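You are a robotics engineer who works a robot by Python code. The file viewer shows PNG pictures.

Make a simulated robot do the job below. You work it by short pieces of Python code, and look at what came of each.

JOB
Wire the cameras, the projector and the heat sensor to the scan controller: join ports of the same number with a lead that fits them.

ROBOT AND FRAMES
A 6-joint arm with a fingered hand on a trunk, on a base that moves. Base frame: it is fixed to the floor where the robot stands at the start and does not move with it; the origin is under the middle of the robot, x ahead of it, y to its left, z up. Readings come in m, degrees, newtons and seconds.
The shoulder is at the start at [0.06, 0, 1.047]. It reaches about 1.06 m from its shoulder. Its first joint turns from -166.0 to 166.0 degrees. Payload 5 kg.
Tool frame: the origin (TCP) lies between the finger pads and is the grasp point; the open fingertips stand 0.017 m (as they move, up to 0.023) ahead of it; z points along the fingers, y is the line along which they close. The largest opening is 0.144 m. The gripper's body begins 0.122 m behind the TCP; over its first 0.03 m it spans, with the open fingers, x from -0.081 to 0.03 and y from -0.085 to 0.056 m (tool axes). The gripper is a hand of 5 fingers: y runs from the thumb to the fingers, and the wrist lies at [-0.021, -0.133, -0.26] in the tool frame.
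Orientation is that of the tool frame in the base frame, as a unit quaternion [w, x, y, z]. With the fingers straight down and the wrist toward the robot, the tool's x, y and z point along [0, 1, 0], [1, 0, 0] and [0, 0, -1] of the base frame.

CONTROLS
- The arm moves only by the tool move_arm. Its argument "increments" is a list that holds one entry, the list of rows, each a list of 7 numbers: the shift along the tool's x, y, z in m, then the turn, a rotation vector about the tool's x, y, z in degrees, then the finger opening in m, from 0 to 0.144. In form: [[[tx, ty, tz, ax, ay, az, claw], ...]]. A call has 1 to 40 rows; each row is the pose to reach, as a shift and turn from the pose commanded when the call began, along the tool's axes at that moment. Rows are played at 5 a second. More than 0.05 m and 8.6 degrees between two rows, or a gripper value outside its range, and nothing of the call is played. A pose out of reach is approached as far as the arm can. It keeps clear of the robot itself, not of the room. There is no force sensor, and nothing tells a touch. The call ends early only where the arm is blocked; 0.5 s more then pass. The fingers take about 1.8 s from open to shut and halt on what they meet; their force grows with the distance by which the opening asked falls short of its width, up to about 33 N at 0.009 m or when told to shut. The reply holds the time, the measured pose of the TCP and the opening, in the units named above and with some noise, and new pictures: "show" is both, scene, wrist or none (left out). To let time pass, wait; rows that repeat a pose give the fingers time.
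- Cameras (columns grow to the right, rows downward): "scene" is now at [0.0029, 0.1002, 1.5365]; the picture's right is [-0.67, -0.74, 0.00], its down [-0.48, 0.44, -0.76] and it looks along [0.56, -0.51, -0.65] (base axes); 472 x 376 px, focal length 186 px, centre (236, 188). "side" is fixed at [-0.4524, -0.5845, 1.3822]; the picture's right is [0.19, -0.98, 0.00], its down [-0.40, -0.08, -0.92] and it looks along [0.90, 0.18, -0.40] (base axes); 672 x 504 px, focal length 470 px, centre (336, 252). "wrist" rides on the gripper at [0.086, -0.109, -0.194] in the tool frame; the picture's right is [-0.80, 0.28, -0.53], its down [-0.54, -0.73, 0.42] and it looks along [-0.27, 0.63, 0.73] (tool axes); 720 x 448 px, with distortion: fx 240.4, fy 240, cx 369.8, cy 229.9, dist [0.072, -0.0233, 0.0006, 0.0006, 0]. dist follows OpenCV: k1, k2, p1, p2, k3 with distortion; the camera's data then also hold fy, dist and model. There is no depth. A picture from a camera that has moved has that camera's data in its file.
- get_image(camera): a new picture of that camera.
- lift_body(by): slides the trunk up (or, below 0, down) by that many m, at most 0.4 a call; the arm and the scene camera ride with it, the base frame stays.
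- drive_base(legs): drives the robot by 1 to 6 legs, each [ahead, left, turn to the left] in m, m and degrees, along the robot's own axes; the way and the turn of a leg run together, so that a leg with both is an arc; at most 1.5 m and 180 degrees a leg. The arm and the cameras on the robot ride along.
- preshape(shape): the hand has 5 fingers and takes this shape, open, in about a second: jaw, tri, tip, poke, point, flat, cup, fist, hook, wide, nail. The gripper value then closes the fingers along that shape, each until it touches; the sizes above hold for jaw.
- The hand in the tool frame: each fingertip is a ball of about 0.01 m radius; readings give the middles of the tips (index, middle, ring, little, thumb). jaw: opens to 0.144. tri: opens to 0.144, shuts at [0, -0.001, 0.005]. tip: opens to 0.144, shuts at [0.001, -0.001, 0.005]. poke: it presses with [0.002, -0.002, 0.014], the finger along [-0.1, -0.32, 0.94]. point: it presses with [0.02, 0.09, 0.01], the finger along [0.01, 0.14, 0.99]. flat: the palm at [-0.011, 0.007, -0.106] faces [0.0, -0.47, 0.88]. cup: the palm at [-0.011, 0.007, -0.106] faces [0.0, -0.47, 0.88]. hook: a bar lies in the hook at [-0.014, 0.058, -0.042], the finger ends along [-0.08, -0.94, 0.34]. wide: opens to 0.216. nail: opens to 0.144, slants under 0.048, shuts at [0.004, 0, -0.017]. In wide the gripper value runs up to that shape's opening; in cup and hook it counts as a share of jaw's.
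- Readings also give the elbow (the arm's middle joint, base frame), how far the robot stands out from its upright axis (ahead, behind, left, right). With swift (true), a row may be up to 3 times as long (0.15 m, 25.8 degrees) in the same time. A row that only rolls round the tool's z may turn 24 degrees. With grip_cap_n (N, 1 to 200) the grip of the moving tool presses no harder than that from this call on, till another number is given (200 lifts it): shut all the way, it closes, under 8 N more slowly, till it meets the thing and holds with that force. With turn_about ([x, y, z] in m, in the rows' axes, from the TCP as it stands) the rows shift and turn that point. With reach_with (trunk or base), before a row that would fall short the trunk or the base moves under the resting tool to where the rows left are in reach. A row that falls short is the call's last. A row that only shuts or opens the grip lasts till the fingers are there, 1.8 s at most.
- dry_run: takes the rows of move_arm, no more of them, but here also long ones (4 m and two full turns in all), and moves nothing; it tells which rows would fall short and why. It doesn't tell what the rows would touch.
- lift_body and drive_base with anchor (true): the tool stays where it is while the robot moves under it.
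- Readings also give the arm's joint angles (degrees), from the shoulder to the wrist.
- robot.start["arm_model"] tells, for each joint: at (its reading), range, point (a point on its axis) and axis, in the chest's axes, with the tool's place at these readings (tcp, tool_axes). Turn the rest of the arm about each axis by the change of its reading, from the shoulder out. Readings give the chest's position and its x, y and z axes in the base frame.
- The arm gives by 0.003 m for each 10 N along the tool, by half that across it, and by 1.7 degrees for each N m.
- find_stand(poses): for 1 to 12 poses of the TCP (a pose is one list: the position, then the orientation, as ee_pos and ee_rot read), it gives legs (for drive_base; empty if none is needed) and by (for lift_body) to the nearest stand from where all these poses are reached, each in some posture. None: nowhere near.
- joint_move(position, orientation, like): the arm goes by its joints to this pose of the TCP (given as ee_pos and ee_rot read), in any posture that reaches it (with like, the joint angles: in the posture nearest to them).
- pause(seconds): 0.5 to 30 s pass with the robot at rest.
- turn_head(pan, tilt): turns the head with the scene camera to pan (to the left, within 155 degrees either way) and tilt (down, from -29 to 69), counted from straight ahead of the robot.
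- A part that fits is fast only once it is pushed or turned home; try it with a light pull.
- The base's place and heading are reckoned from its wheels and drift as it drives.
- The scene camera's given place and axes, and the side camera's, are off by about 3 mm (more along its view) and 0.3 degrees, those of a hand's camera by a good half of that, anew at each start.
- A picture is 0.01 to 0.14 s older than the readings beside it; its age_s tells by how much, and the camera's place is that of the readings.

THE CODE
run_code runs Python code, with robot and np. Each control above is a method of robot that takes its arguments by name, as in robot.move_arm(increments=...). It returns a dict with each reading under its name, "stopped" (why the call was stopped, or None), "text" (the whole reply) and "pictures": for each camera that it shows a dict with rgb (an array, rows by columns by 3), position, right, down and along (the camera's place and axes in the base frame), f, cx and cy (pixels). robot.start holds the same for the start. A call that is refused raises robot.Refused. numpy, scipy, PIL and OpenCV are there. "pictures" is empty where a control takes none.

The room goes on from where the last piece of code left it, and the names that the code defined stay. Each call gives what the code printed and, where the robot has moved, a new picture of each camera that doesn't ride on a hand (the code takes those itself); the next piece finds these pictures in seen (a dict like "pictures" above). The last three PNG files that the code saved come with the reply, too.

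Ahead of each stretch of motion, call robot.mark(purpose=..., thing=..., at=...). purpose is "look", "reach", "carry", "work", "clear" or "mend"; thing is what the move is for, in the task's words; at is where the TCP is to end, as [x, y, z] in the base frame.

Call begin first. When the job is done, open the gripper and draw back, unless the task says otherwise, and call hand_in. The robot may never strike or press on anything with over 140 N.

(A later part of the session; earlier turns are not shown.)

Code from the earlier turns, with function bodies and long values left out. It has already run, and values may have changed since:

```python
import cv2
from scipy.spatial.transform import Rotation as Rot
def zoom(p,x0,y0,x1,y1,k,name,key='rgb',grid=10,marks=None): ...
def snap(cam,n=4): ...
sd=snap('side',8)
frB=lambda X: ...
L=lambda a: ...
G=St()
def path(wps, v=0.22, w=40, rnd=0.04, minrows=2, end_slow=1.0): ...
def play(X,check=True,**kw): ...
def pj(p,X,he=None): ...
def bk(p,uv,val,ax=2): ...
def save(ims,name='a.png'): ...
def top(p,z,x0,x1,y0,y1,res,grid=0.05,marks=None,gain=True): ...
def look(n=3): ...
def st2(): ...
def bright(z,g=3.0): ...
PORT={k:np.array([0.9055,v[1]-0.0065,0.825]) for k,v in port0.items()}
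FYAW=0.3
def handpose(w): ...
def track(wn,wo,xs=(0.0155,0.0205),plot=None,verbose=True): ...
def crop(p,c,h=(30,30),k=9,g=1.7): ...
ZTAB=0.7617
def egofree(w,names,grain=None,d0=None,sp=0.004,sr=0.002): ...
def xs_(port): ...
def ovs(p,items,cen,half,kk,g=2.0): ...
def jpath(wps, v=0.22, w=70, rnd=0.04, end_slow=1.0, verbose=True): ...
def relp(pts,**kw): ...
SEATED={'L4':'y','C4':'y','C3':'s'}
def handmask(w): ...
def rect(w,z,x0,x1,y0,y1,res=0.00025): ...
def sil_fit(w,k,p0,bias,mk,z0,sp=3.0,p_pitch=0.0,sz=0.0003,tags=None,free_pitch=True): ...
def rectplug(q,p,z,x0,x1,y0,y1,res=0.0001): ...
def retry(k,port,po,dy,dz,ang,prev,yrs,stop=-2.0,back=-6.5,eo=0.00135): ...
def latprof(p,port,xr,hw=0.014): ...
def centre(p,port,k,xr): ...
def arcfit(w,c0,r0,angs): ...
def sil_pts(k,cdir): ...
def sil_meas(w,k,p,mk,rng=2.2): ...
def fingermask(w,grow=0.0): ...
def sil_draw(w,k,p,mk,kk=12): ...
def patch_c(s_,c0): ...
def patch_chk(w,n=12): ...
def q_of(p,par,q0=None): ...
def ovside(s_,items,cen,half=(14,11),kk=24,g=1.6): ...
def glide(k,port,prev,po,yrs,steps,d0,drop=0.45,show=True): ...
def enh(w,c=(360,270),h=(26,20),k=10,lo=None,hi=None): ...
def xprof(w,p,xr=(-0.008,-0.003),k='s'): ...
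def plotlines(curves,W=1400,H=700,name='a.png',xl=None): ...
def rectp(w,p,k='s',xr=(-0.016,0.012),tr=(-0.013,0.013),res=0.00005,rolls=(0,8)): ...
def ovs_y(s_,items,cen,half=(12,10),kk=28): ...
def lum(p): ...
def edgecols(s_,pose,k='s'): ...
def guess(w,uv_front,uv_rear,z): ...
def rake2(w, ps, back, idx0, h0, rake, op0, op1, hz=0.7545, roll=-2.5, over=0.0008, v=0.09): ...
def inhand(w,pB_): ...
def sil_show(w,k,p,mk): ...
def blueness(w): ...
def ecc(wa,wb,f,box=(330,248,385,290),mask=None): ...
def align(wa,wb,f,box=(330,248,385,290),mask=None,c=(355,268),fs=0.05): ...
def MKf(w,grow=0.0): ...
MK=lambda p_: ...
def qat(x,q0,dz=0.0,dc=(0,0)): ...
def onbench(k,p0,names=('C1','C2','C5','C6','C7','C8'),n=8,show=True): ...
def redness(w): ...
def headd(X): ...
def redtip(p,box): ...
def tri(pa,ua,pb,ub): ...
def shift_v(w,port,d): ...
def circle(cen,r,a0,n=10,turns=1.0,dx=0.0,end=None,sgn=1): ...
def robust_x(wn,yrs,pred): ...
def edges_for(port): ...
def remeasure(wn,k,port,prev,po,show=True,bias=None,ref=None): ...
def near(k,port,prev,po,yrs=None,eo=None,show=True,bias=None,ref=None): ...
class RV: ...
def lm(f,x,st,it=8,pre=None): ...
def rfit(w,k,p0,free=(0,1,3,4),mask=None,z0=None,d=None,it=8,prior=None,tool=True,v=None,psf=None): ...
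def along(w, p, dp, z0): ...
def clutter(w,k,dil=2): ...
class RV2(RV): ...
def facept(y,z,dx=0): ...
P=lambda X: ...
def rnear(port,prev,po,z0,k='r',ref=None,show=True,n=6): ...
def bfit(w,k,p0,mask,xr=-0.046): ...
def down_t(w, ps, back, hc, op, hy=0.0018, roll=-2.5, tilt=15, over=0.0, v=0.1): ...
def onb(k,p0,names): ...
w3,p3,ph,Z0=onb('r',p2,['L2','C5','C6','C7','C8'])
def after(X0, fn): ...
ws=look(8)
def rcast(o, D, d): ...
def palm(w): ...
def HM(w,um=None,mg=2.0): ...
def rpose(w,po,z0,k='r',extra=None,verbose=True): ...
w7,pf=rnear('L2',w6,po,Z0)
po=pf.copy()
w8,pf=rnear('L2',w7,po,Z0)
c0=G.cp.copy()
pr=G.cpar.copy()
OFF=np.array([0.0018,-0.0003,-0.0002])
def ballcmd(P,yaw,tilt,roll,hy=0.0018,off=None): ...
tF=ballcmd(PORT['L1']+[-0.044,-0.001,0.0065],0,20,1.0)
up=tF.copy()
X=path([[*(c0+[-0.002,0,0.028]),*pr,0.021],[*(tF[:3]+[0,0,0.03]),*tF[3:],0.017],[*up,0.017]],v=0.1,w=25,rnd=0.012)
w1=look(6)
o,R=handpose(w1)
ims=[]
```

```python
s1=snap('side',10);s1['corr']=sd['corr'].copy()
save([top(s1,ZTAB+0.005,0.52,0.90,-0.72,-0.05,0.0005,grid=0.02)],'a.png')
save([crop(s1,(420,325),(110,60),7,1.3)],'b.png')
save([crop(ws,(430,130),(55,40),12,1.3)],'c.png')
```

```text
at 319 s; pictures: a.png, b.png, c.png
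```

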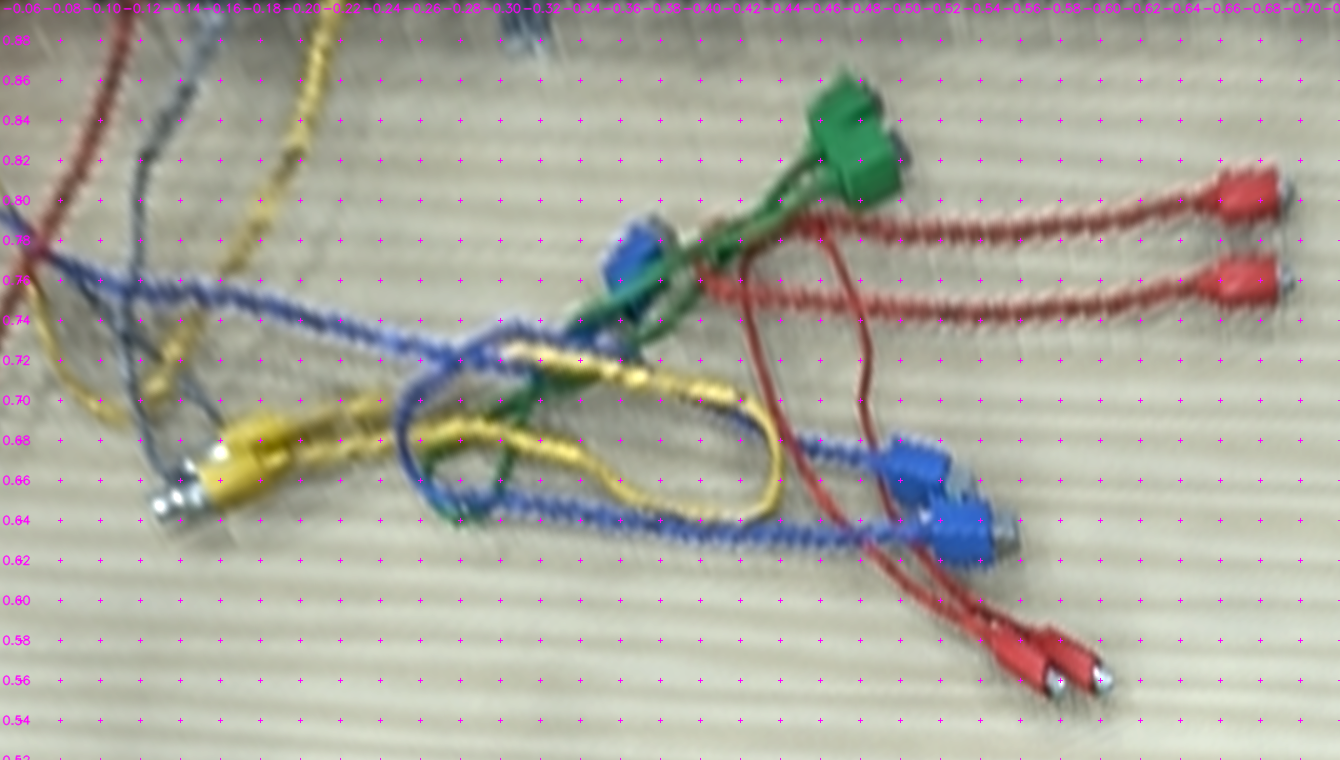

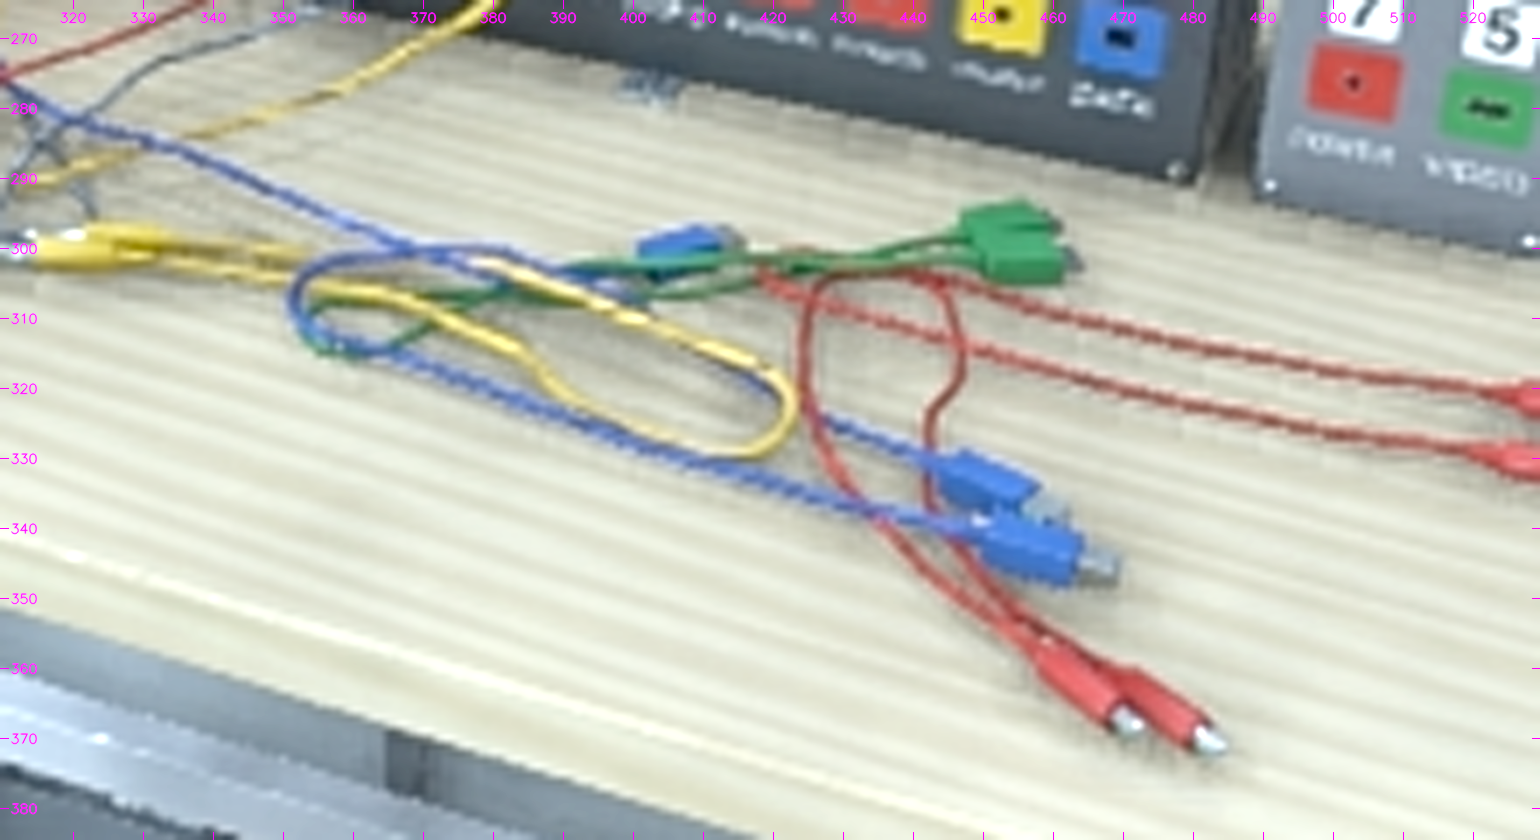

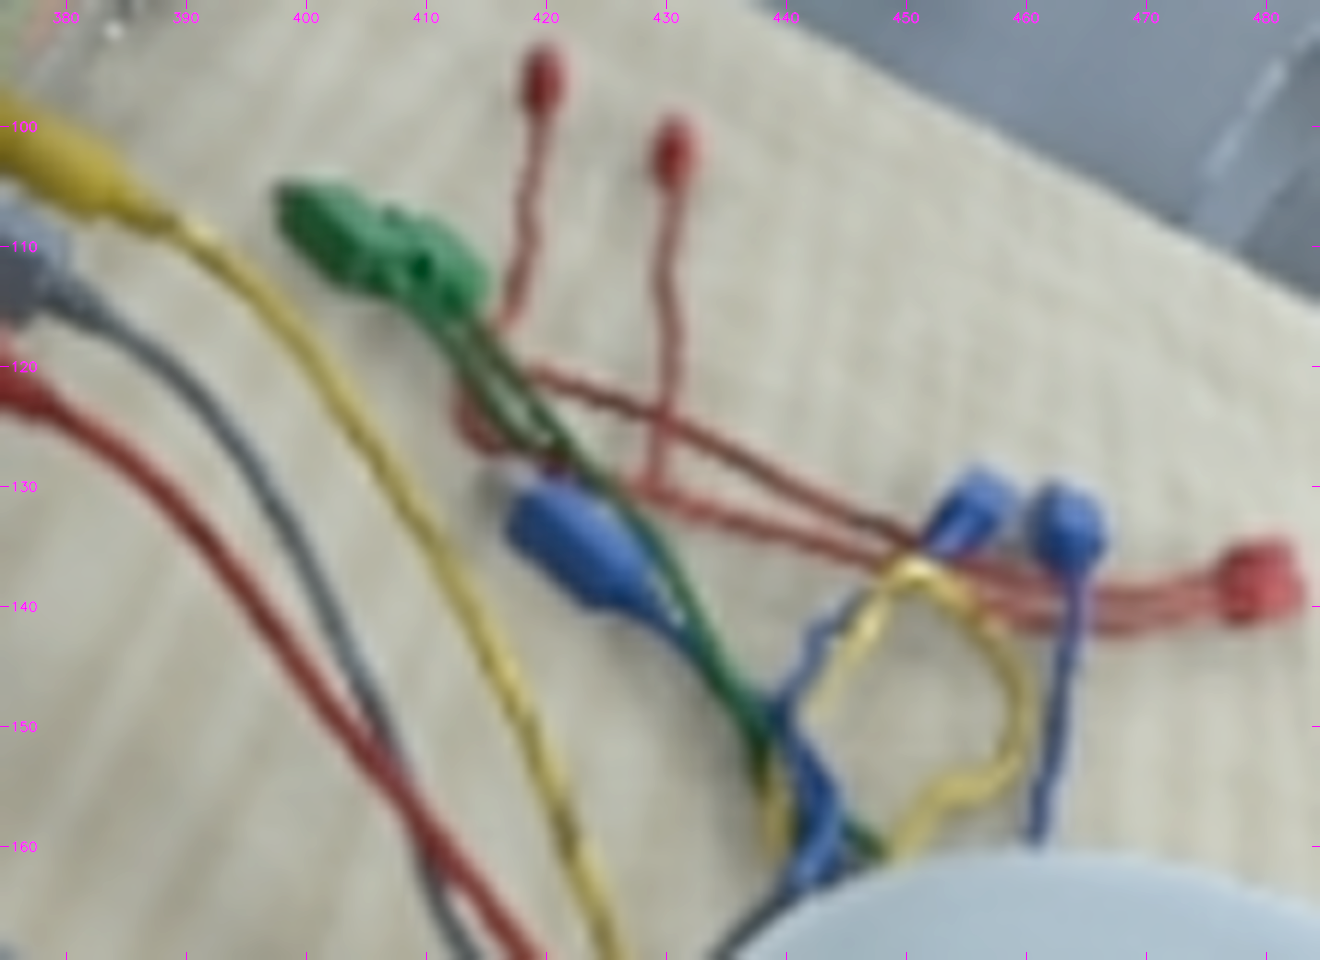

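```python
c0=G.cp.copy();pr=G.cpar.copy();lk=[0.605,-0.275,0.835,-15,15,-2.5,0.026]
X=jpath([[c0[0]-0.03,c0[1]-0.01,0.865,*pr,0.02],[0.69,-0.12,0.875,-8,16,-1,0.026],lk],v=0.25,rnd=[0.02,0.08])
robot.mark(purpose='reach',thing='free plug of the blue lead',at=L(frB(lk[:3])))
play(X);w1=look(8);st2();egofree(w1,['C5','C6','C7','C8','C9'],sr=0.0012)
save([bright(zoom(w1,160,60,520,448,4,None,grid=20),1.15)],'a.png')
save([top(w1,ZTAB+0.004,0.60,0.90,-0.62,-0.10,0.0004,grid=0.02)],'b.png')
```

```text
rows 13 max turn 2.0 tilt 15.0 20.0 roll -2.0 1.0 {'err': np.float64(0.0001), 'smin': np.float64(0.095), 'dq': array([5., 5., 0., 6., 1., 4., 1.]), 'q': array([ 27.,   7.,   0., 120., -70.,  51., 109.]), 'lo': array([-16.,   6.,   0.,  85., -70.,  51., 107.]), 'hi': array([ 27.,  33.,   0., 120., -66.,  75., 113.])}
t 322.7 tcp [ 0.6068 -0.2765  0.8335] [-14.76  15.09  -2.47] dev mm [ 1.8 -1.5 -1.5] [0.24 0.09 0.03] open 0.0256 tips [  3.5  23.1 -16.2   3.1 -23.2 -17.7]
187 corr [-0.61  1.52  0.13] [ 0.01  0.   -0.01] sig [0.5778 0.3014 0.5309] res [-0.1  0.1 -0.  -0.2  0.2  0.  -0.1  0.1]
at 323 s; pictures: scene, side, a.png, b.png
```

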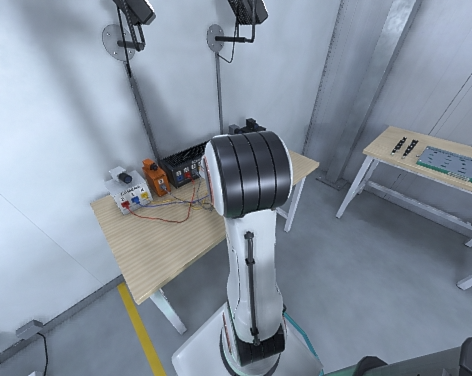

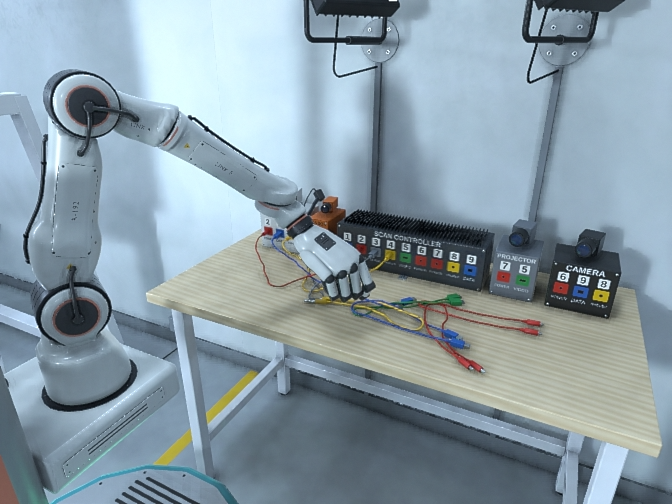

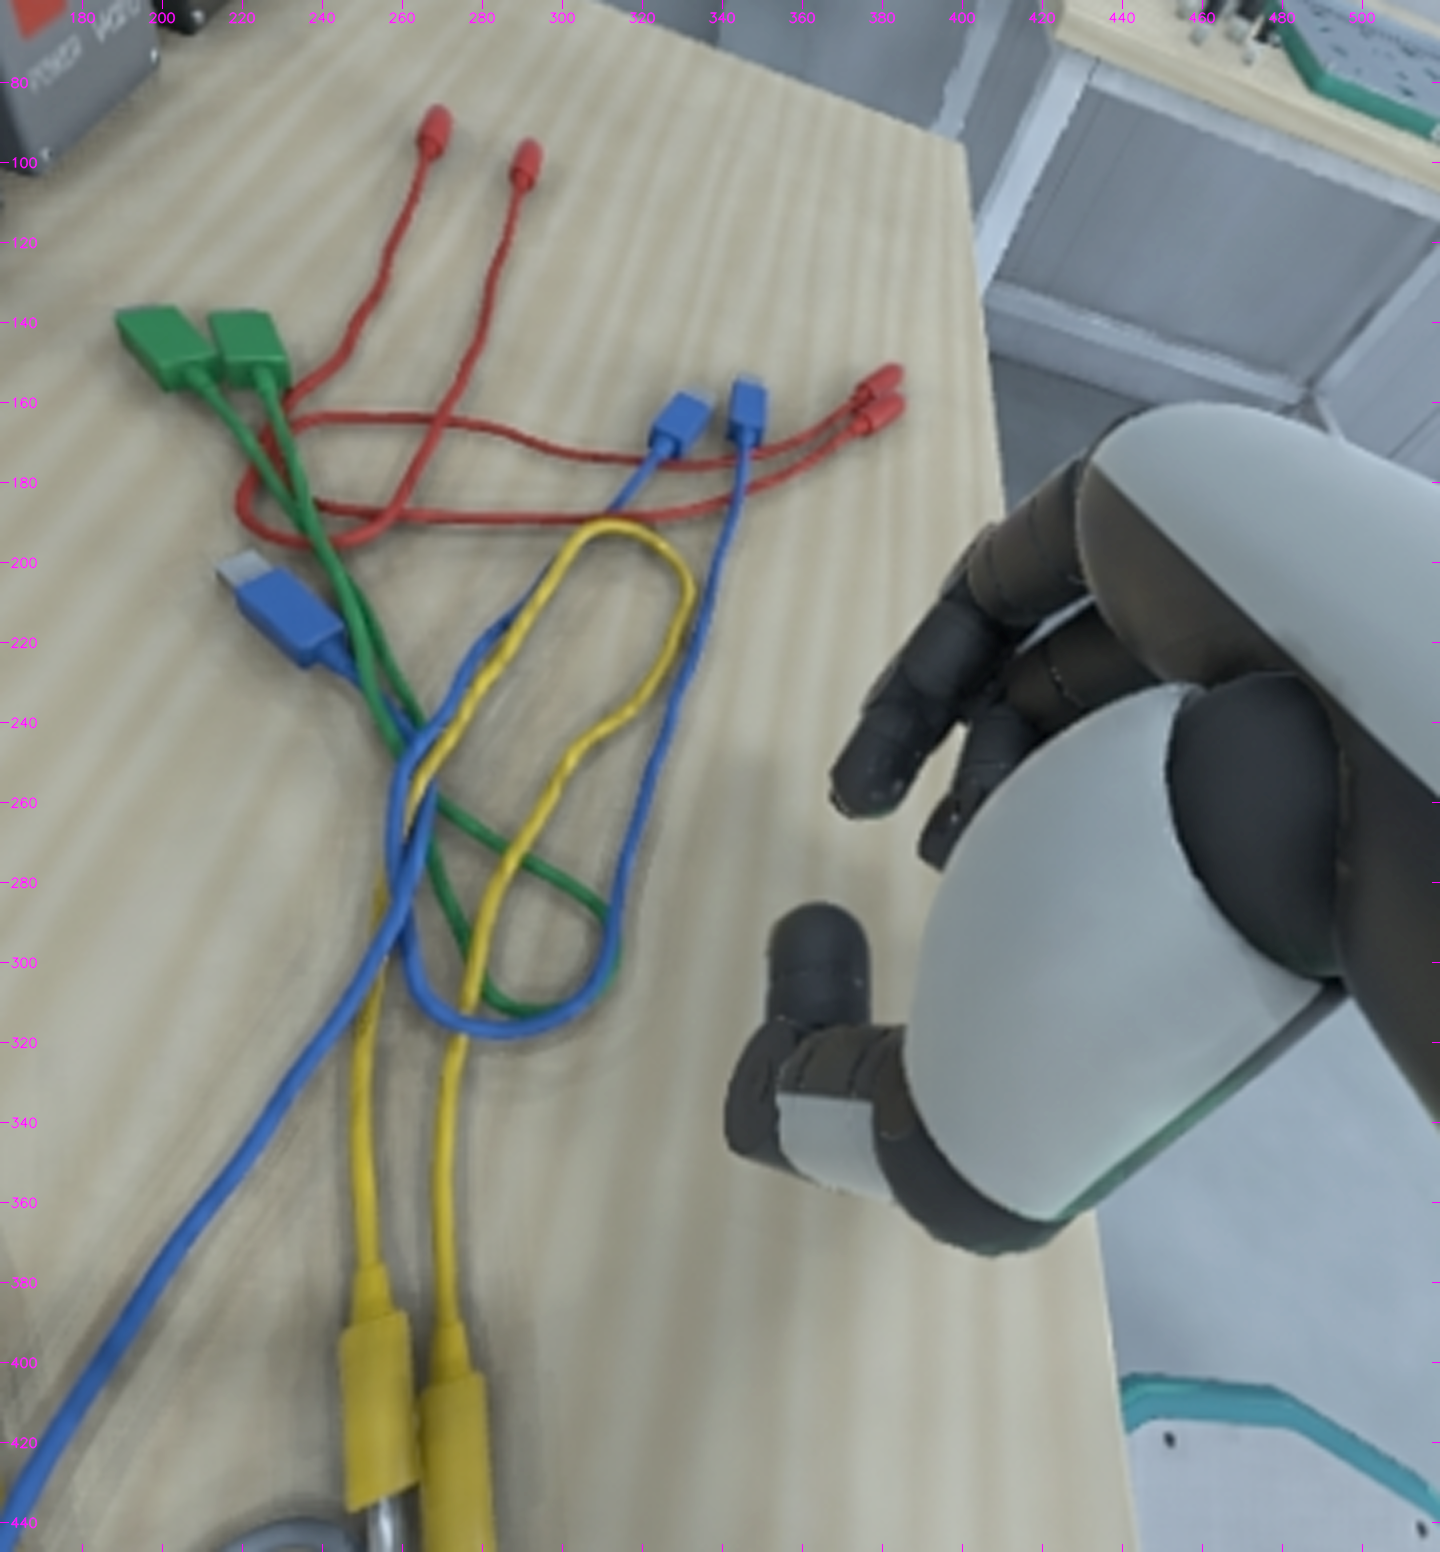

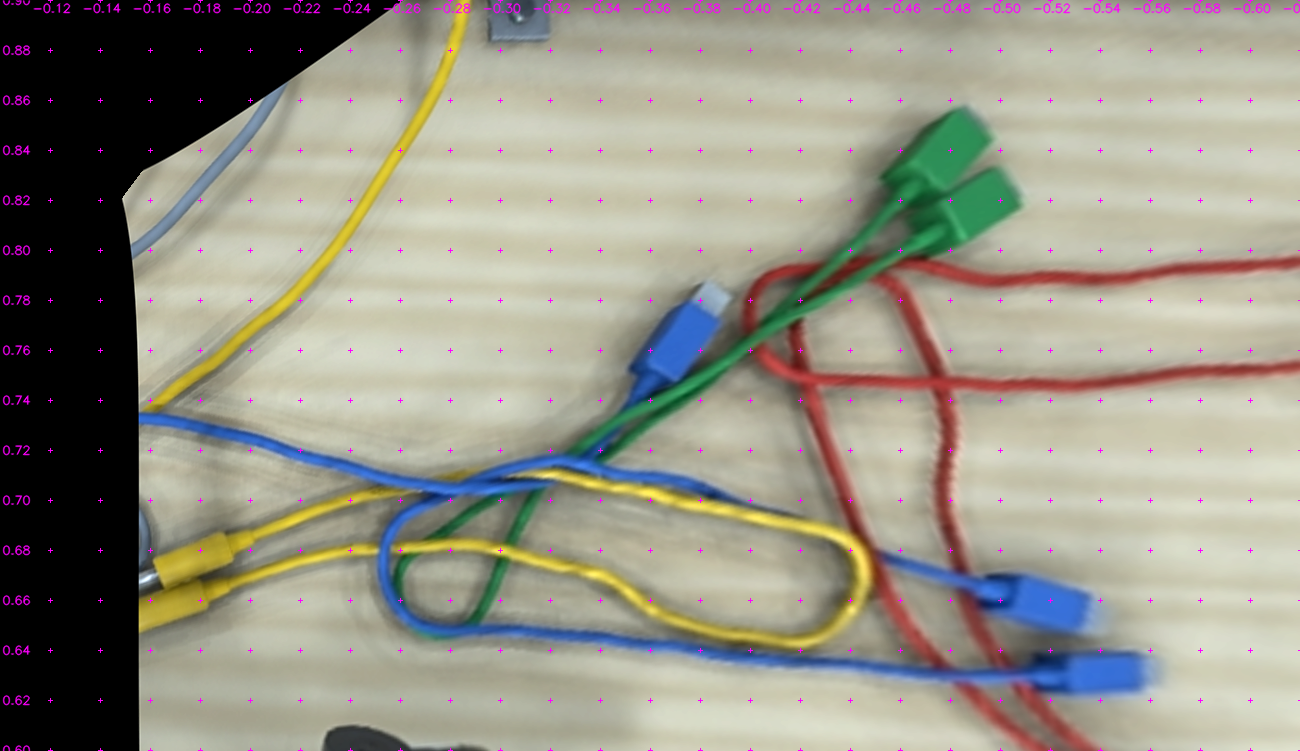

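```python
save([crop(w1,(260,255),(36,55),13,1.35)],'a.png')
save([crop(w1,(240,178),(40,30),14,1.35)],'b.png')
```

```text
at 323 s; pictures: a.png, b.png
```

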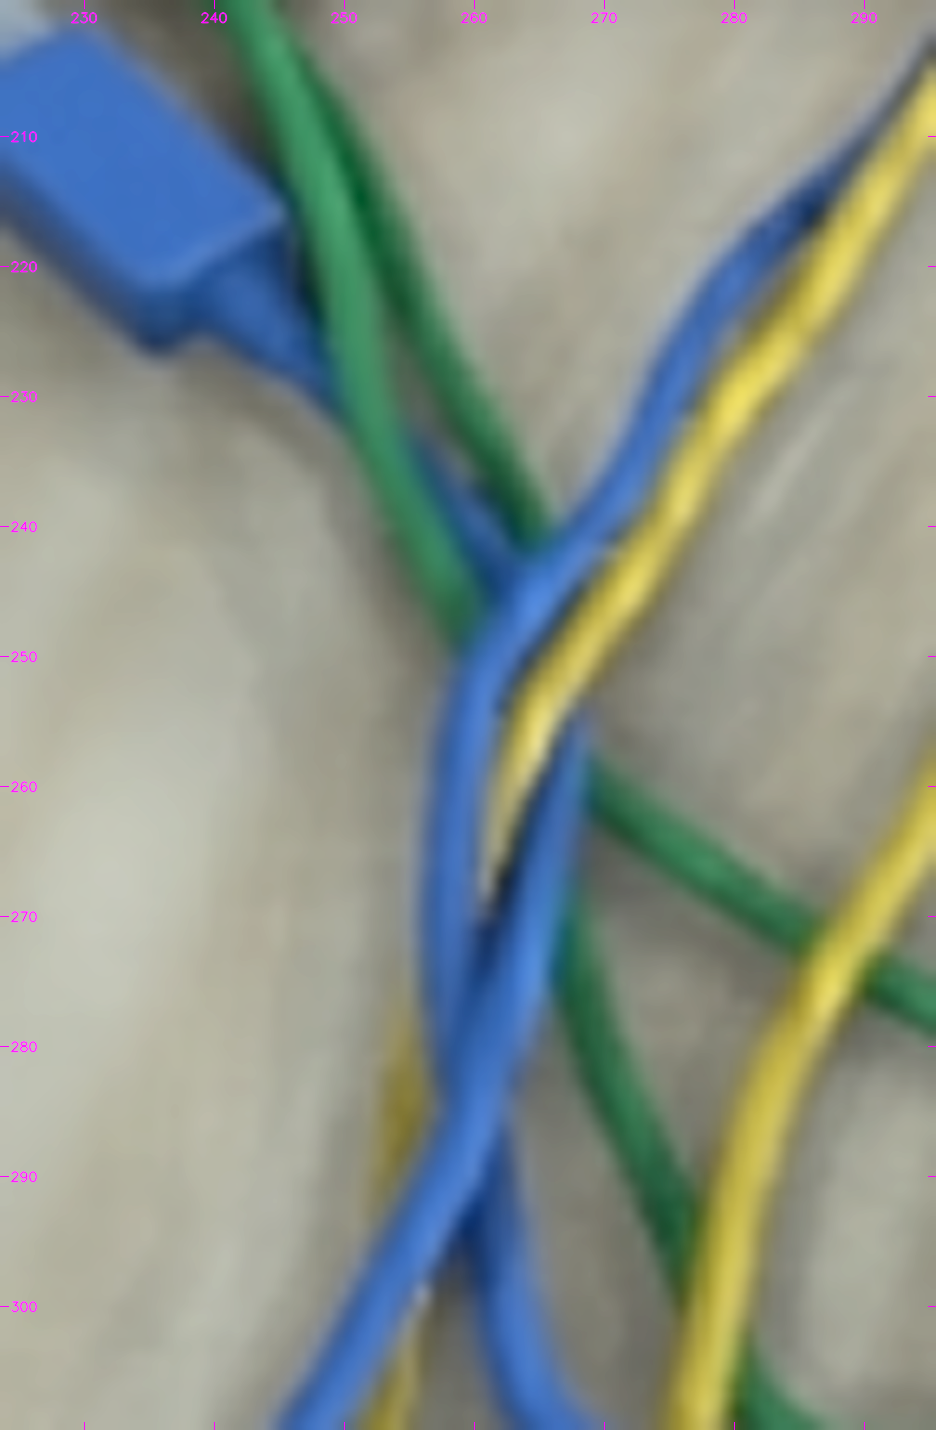

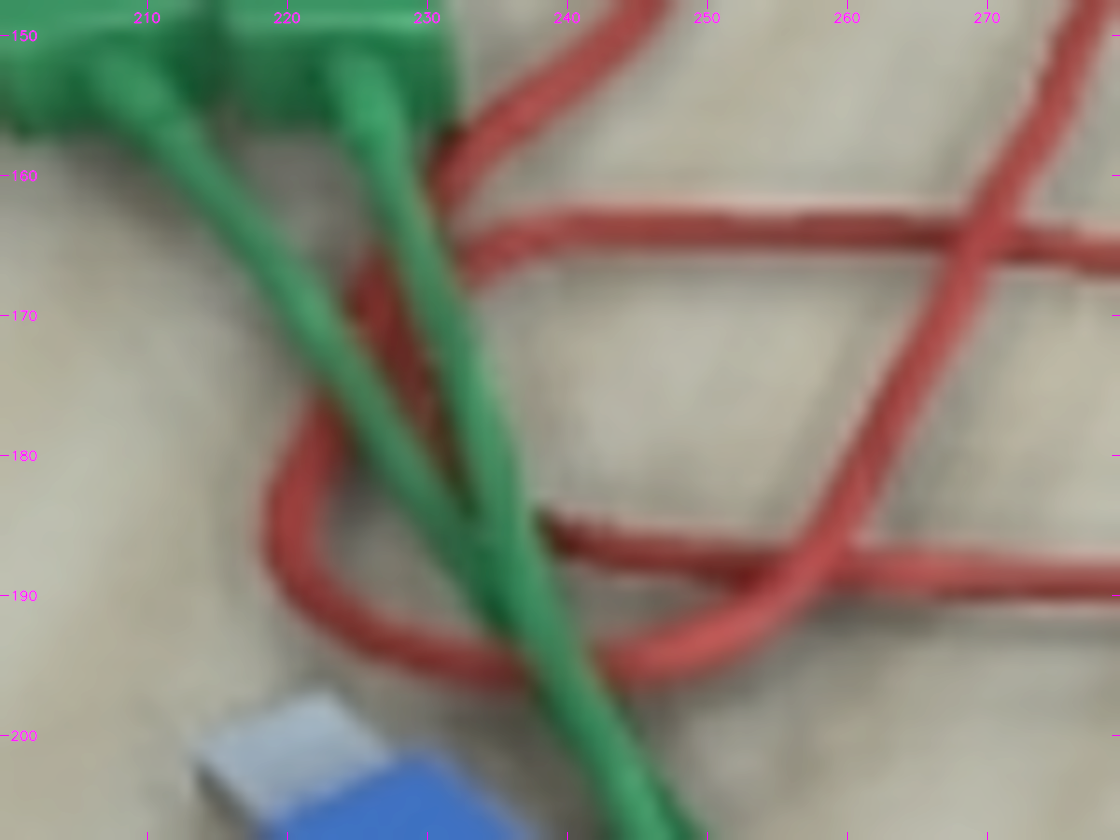

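```python
def ridge(p,f,pts,half=4):
    # centre line of a cord near a rough pixel polyline
    im=f(p).astype(np.float32);pts=np.array(pts,float);S_=np.r_[0,np.cumsum(np.linalg.norm(np.diff(pts,axis=0),axis=1))];s=np.arange(0,S_[-1],1.5);C=np.stack([np.interp(s,S_,pts[:,i]) for i in range(2)],1)
    T=np.gradient(C,axis=0);T/=np.linalg.norm(T,axis=1)[:,None];N=np.stack([T[:,1],-T[:,0]],1);r=np.arange(-half,half+.01,0.2);P=(C[:,None]+r[None,:,None]*N[:,None]).astype(np.float32)
    v=cv2.remap(im,P[...,0],P[...,1],cv2.INTER_CUBIC);v=np.maximum(v-(v.min(1,keepdims=True)+0.5*np.ptp(v,axis=1)[:,None]),0);return C+N*((v@r)/v.sum(1))[:,None]
def curve3(pa,Ca,pb,Cb,zs=np.arange(0.76,0.83,0.0005)):
    out=[]
    for u in Ca:
        X=np.array([bk(pa,u,z) for z in zs]);uv=pj(pb,X);from scipy.spatial import cKDTree
        Cd=np.stack([np.interp(np.linspace(0,len(Cb)-1,20*len(Cb)),np.arange(len(Cb)),Cb[:,i]) for i in range(2)],1);d_=cKDTree(Cd).query(uv)[0];j=np.argmin(d_);out.append(np.r_[X[j],d_[j]])
    return np.array(out)
Ca=ridge(w1,blueness,[(172,422),(200,375),(230,333),(247,307),(258,289)],5);Cb=ridge(s1,blueness,[(326,283),(336,286),(350,293),(364,299)],2.5)
Q=curve3(w1,Ca[::6],s1,Cb);Q[:,2]-=ZTAB;print(Q.round(4))
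for u in [(250,340),(252,310),(254,288)]: print('Y1',bk(w1,np.array(u,float),ZTAB+0.003).round(3))
for u in [(261,300),(265,312),(275,316)]: print('B1',bk(w1,np.array(u,float),ZTAB+0.009).round(3))
print(G.r['text'][-900:])
```

```text
[[ 0.728  -0.1696  0.0193  0.0406]
 [ 0.7269 -0.1739  0.0198  0.0406]
 [ 0.7259 -0.1783  0.0203  0.0107]
 [ 0.7247 -0.1827  0.0203  0.0605]
 [ 0.7236 -0.1874  0.0203  0.0271]
 [ 0.7227 -0.1923  0.0203  0.0341]
 [ 0.7216 -0.1973  0.0203  0.0338]
 [ 0.7202 -0.2023  0.0203  0.036 ]
 [ 0.7185 -0.2075  0.0203  0.0476]
 [ 0.7165 -0.2127  0.0203  0.0332]
 [ 0.7147 -0.2183  0.0203  0.0305]
 [ 0.7133 -0.2243  0.0203  0.0766]
 [ 0.712  -0.2307  0.0203  0.0054]
 [ 0.7101 -0.2372  0.0203  0.0379]
 [ 0.7078 -0.2438  0.0203  0.0545]
 [ 0.7061 -0.2511  0.0198  0.0468]
 [ 0.7048 -0.2591  0.0193  0.0521]
 [ 0.7025 -0.2668  0.0198  0.0416]]
Y1 [ 0.697 -0.229  0.765]
Y1 [ 0.704 -0.257  0.765]
Y1 [ 0.709 -0.28   0.765]
B1 [ 0.698 -0.266  0.771]
B1 [ 0.691 -0.254  0.771]
B1 [ 0.681 -0.252  0.771]
t: 322.7
ee_pos: [0.5094, -0.4301, 0.8331]
ee_rot: [0.055, 0.957, -0.259, 0.121]
opening: 0.0256
shape: nail
fingertips: [[0.0035, 0.0231, -0.0162], [-0.0123, -0.0057, -0.0664], [-0.0347, -0.0097, -0.0783], [-0.0506, -0.0101, -0.0864], [0.0031, -0.0232, -0.0177]]
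joint angles: [26.8, 7.8, 0.0, 119.9, -69.8, 50.9, 108.8]
elbow: [0.25, -0.0268, 1.2936]
joints allow a turn about the tool's z of: [160.0, -40.0]
trunk travel left (down, up): [-0.356, 0.234]
robot x, y, heading: [0.1302, 0.0495, -16.0]
stands out: [0.58, 0.319, 0.319, 0.436]
chest position: [0.1291, 0.05, 0.9474]
chest axes: [[0.9612, -0.2759, -0.0006], [0.2759, 0.9612, 0.0003], [0.0005, -0.0004, 1.0]]
head pan, tilt: [-42.3, 40.7]
at 323 s; pictures: none, as the robot has not moved
```

```python
OFF=np.array([0.0012,0.0,-0.001])
Pc=np.array([0.711,-0.233,ZTAB+0.021]);tg=ballcmd(Pc,-85,0,0,hy=0.001);hv=tg.copy();hv[2]+=0.026
X=jpath([[hv[0]-0.02,hv[1]-0.005,hv[2]+0.03,-70,3,0,0.024],[*hv,0.024]],v=0.18,w=45,rnd=0.02)
robot.mark(purpose='mend',thing='blue lead, to draw it out of the tangle',at=L(frB(hv[:3])))
play(X);w2=look(6);st2()
o,R=handpose(w2);print('tips',[((o+R@(t*[1,-1,-1])-Pc)*1000).round(1) for t in G.tips])
Q3=Q[:,:3]+[0,0,ZTAB]
save([bright(zoom(w2,200,140,480,400,5,None,grid=20,marks=pj(w2,Q3)),1.2)],'a.png')
```

```text
rows 13 max turn 8.3 tilt 0.0 15.0 roll -4.0 0.0 {'err': np.float64(0.0001), 'smin': np.float64(0.042), 'dq': array([2., 5., 0., 8., 1., 9., 1.]), 'q': array([ 22.,  56.,   0.,  47., -72., 141.,  97.]), 'lo': array([ 19.,   8.,   0.,  47., -72.,  51.,  97.]), 'hi': array([ 27.,  56.,   0., 120., -68., 141., 109.])}
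t 326.2 tcp [ 0.7117 -0.2285  0.792 ] [-84.89  -0.18  -0.01] dev mm [ 3.3  0.4 -0.5] [ 0.11 -0.18 -0.01] open 0.0249 tips [  3.5  23.1 -16.2   3.1 -24.  -17.5]
tips [array([-22.9,  -1.6,  24.9]), array([24. ,  3. , 26.1])]
at 326 s; pictures: scene, side, a.png
```

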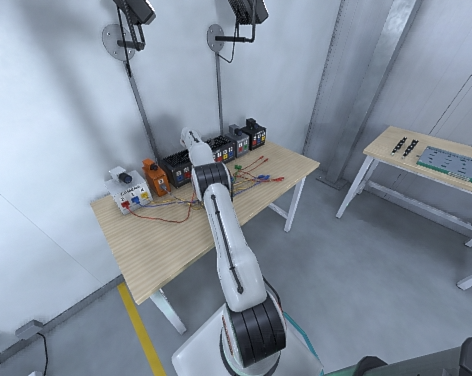

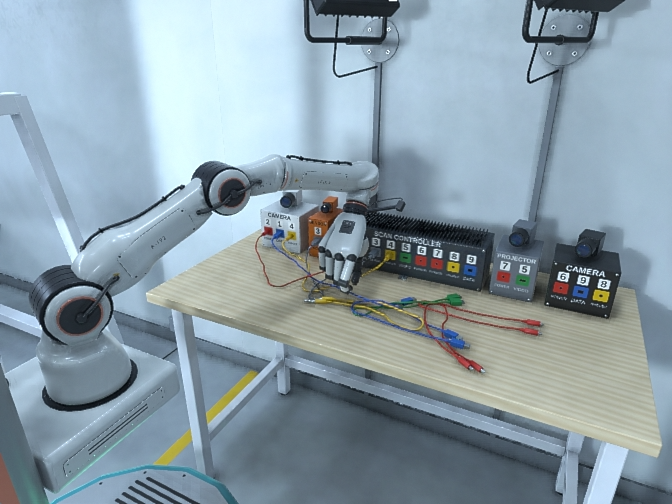

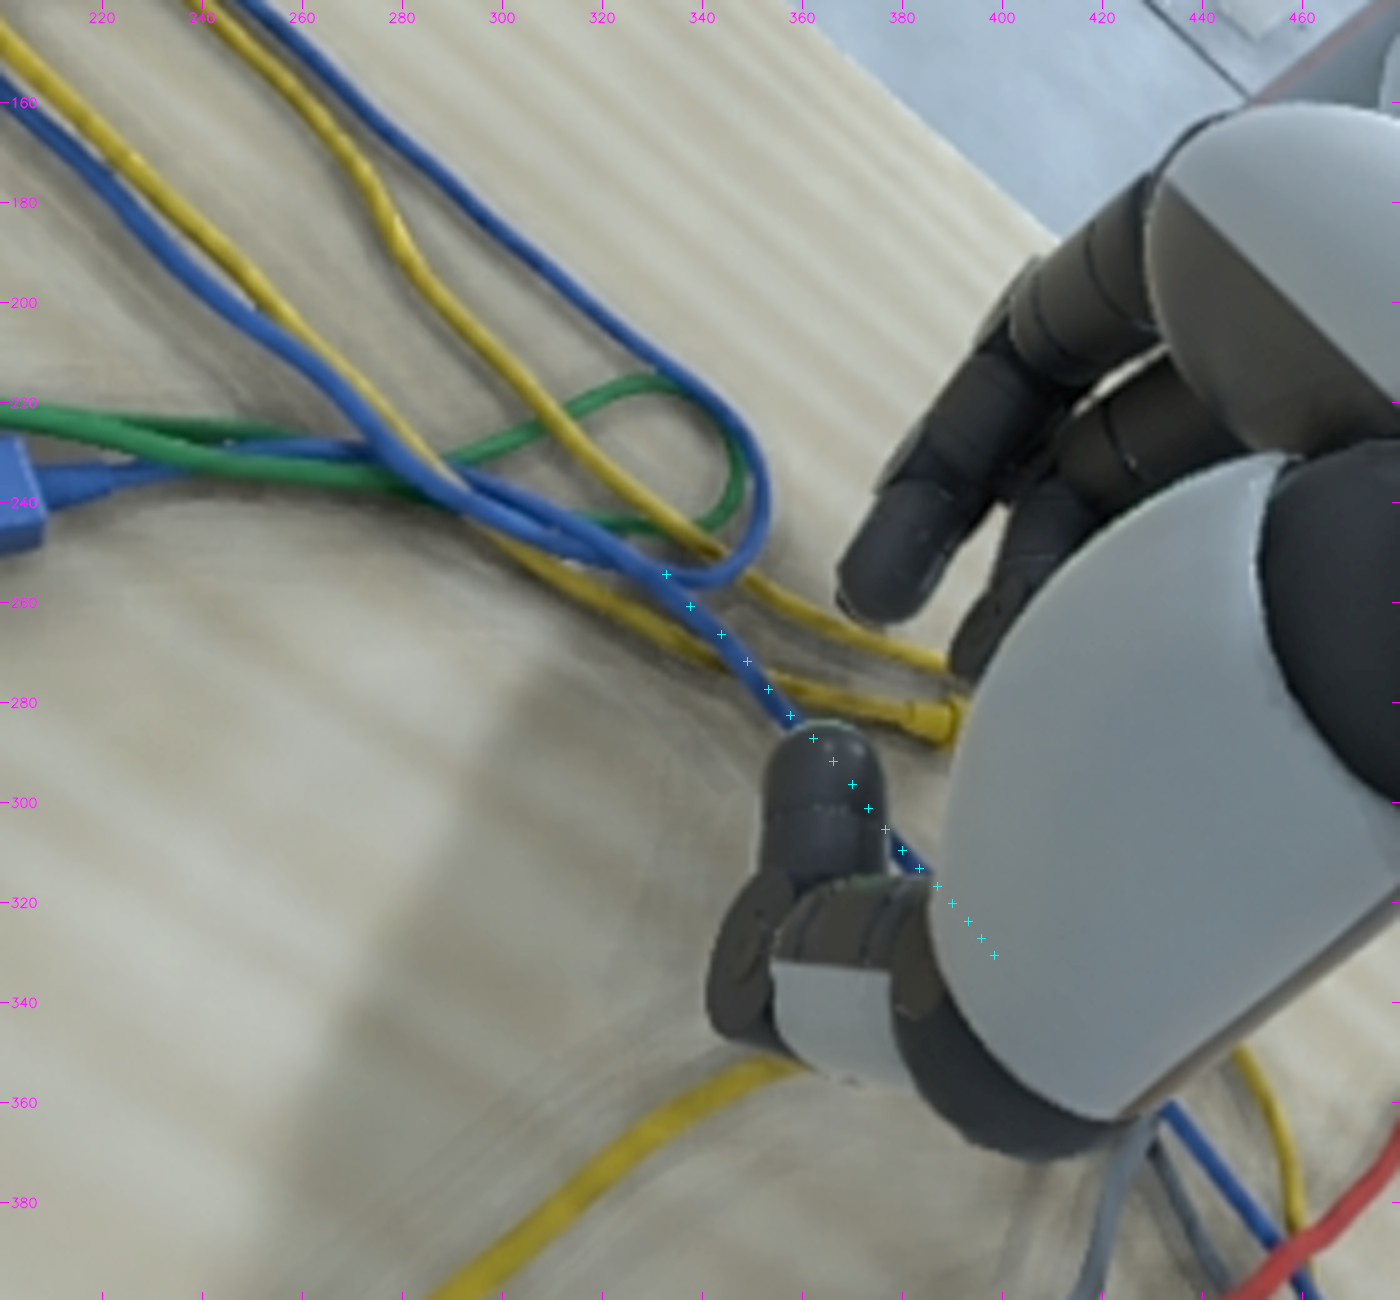

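```python
X=path([[*(tg[:3]+[-0.0005,0,0.0005]),*tg[3:],0.024]],v=0.06);play(X);play([np.r_[G.cp,G.cpar,0.0]],grip_cap_n=12)
w3=look(4);st2();save([bright(zoom(w3,200,140,480,400,4,None,grid=20),1.2)],'a.png')
```

```text
t 328.9 tcp [ 0.7097 -0.2276  0.7663] [-84.83  -0.2    0.05] dev mm [ 1.8  1.3 -0.7] [ 0.17 -0.2   0.05] open 0.0001 tips [  5.    8.  -13.9   2.3 -12.5 -15.3]
at 329 s; pictures: scene, side, a.png
```

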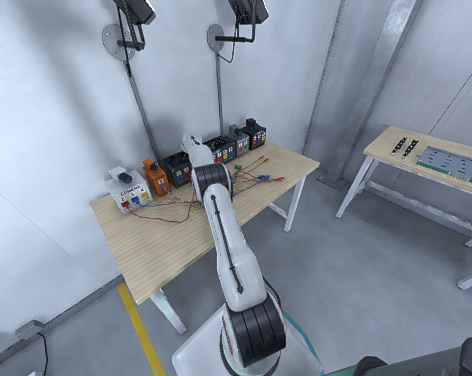

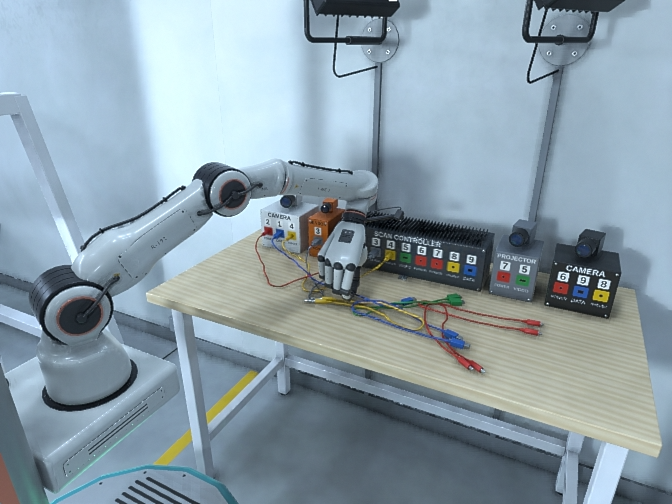

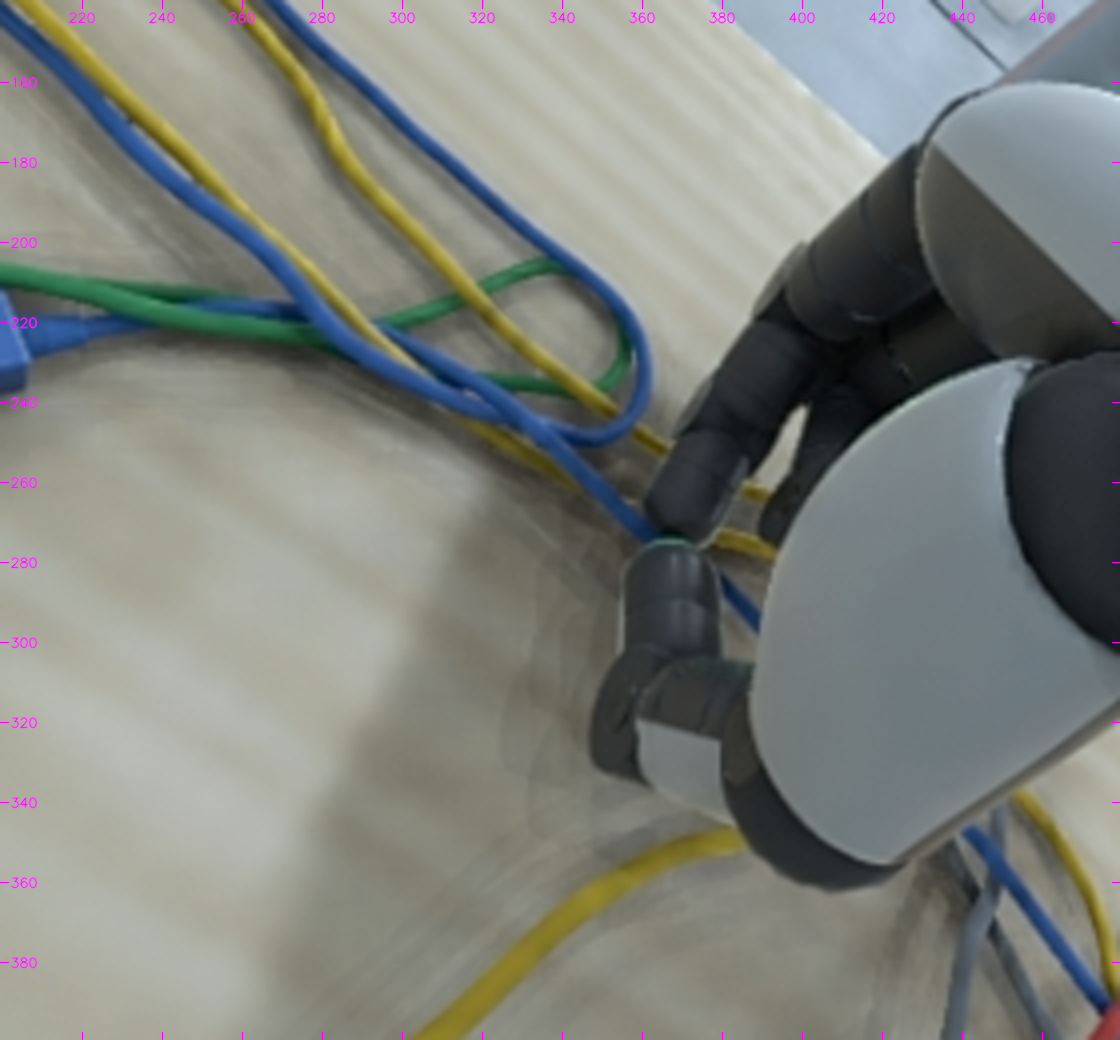

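```python
play(np.array([np.r_[G.cp+[0.0005*i,0.0006*i,0.008*i],G.cpar,0.0] for i in range(1,5)]))
w4=look(4);st2();save([bright(zoom(w4,200,140,480,400,4,None,grid=20),1.2)],'a.png')
s2=snap('side',4);save([crop(s2,(380,300),(80,45),8,1.2)],'b.png')
```

```text
t 330.4 tcp [ 0.7129 -0.2253  0.799 ] [-84.77  -0.16   0.08] dev mm [ 2.9  1.2 -0. ] [ 0.23 -0.16  0.08] open 0.0001 tips [  5.8   6.3 -15.7   2.4 -11.6 -17.9]
at 330 s; pictures: scene, side, a.png, b.png
```

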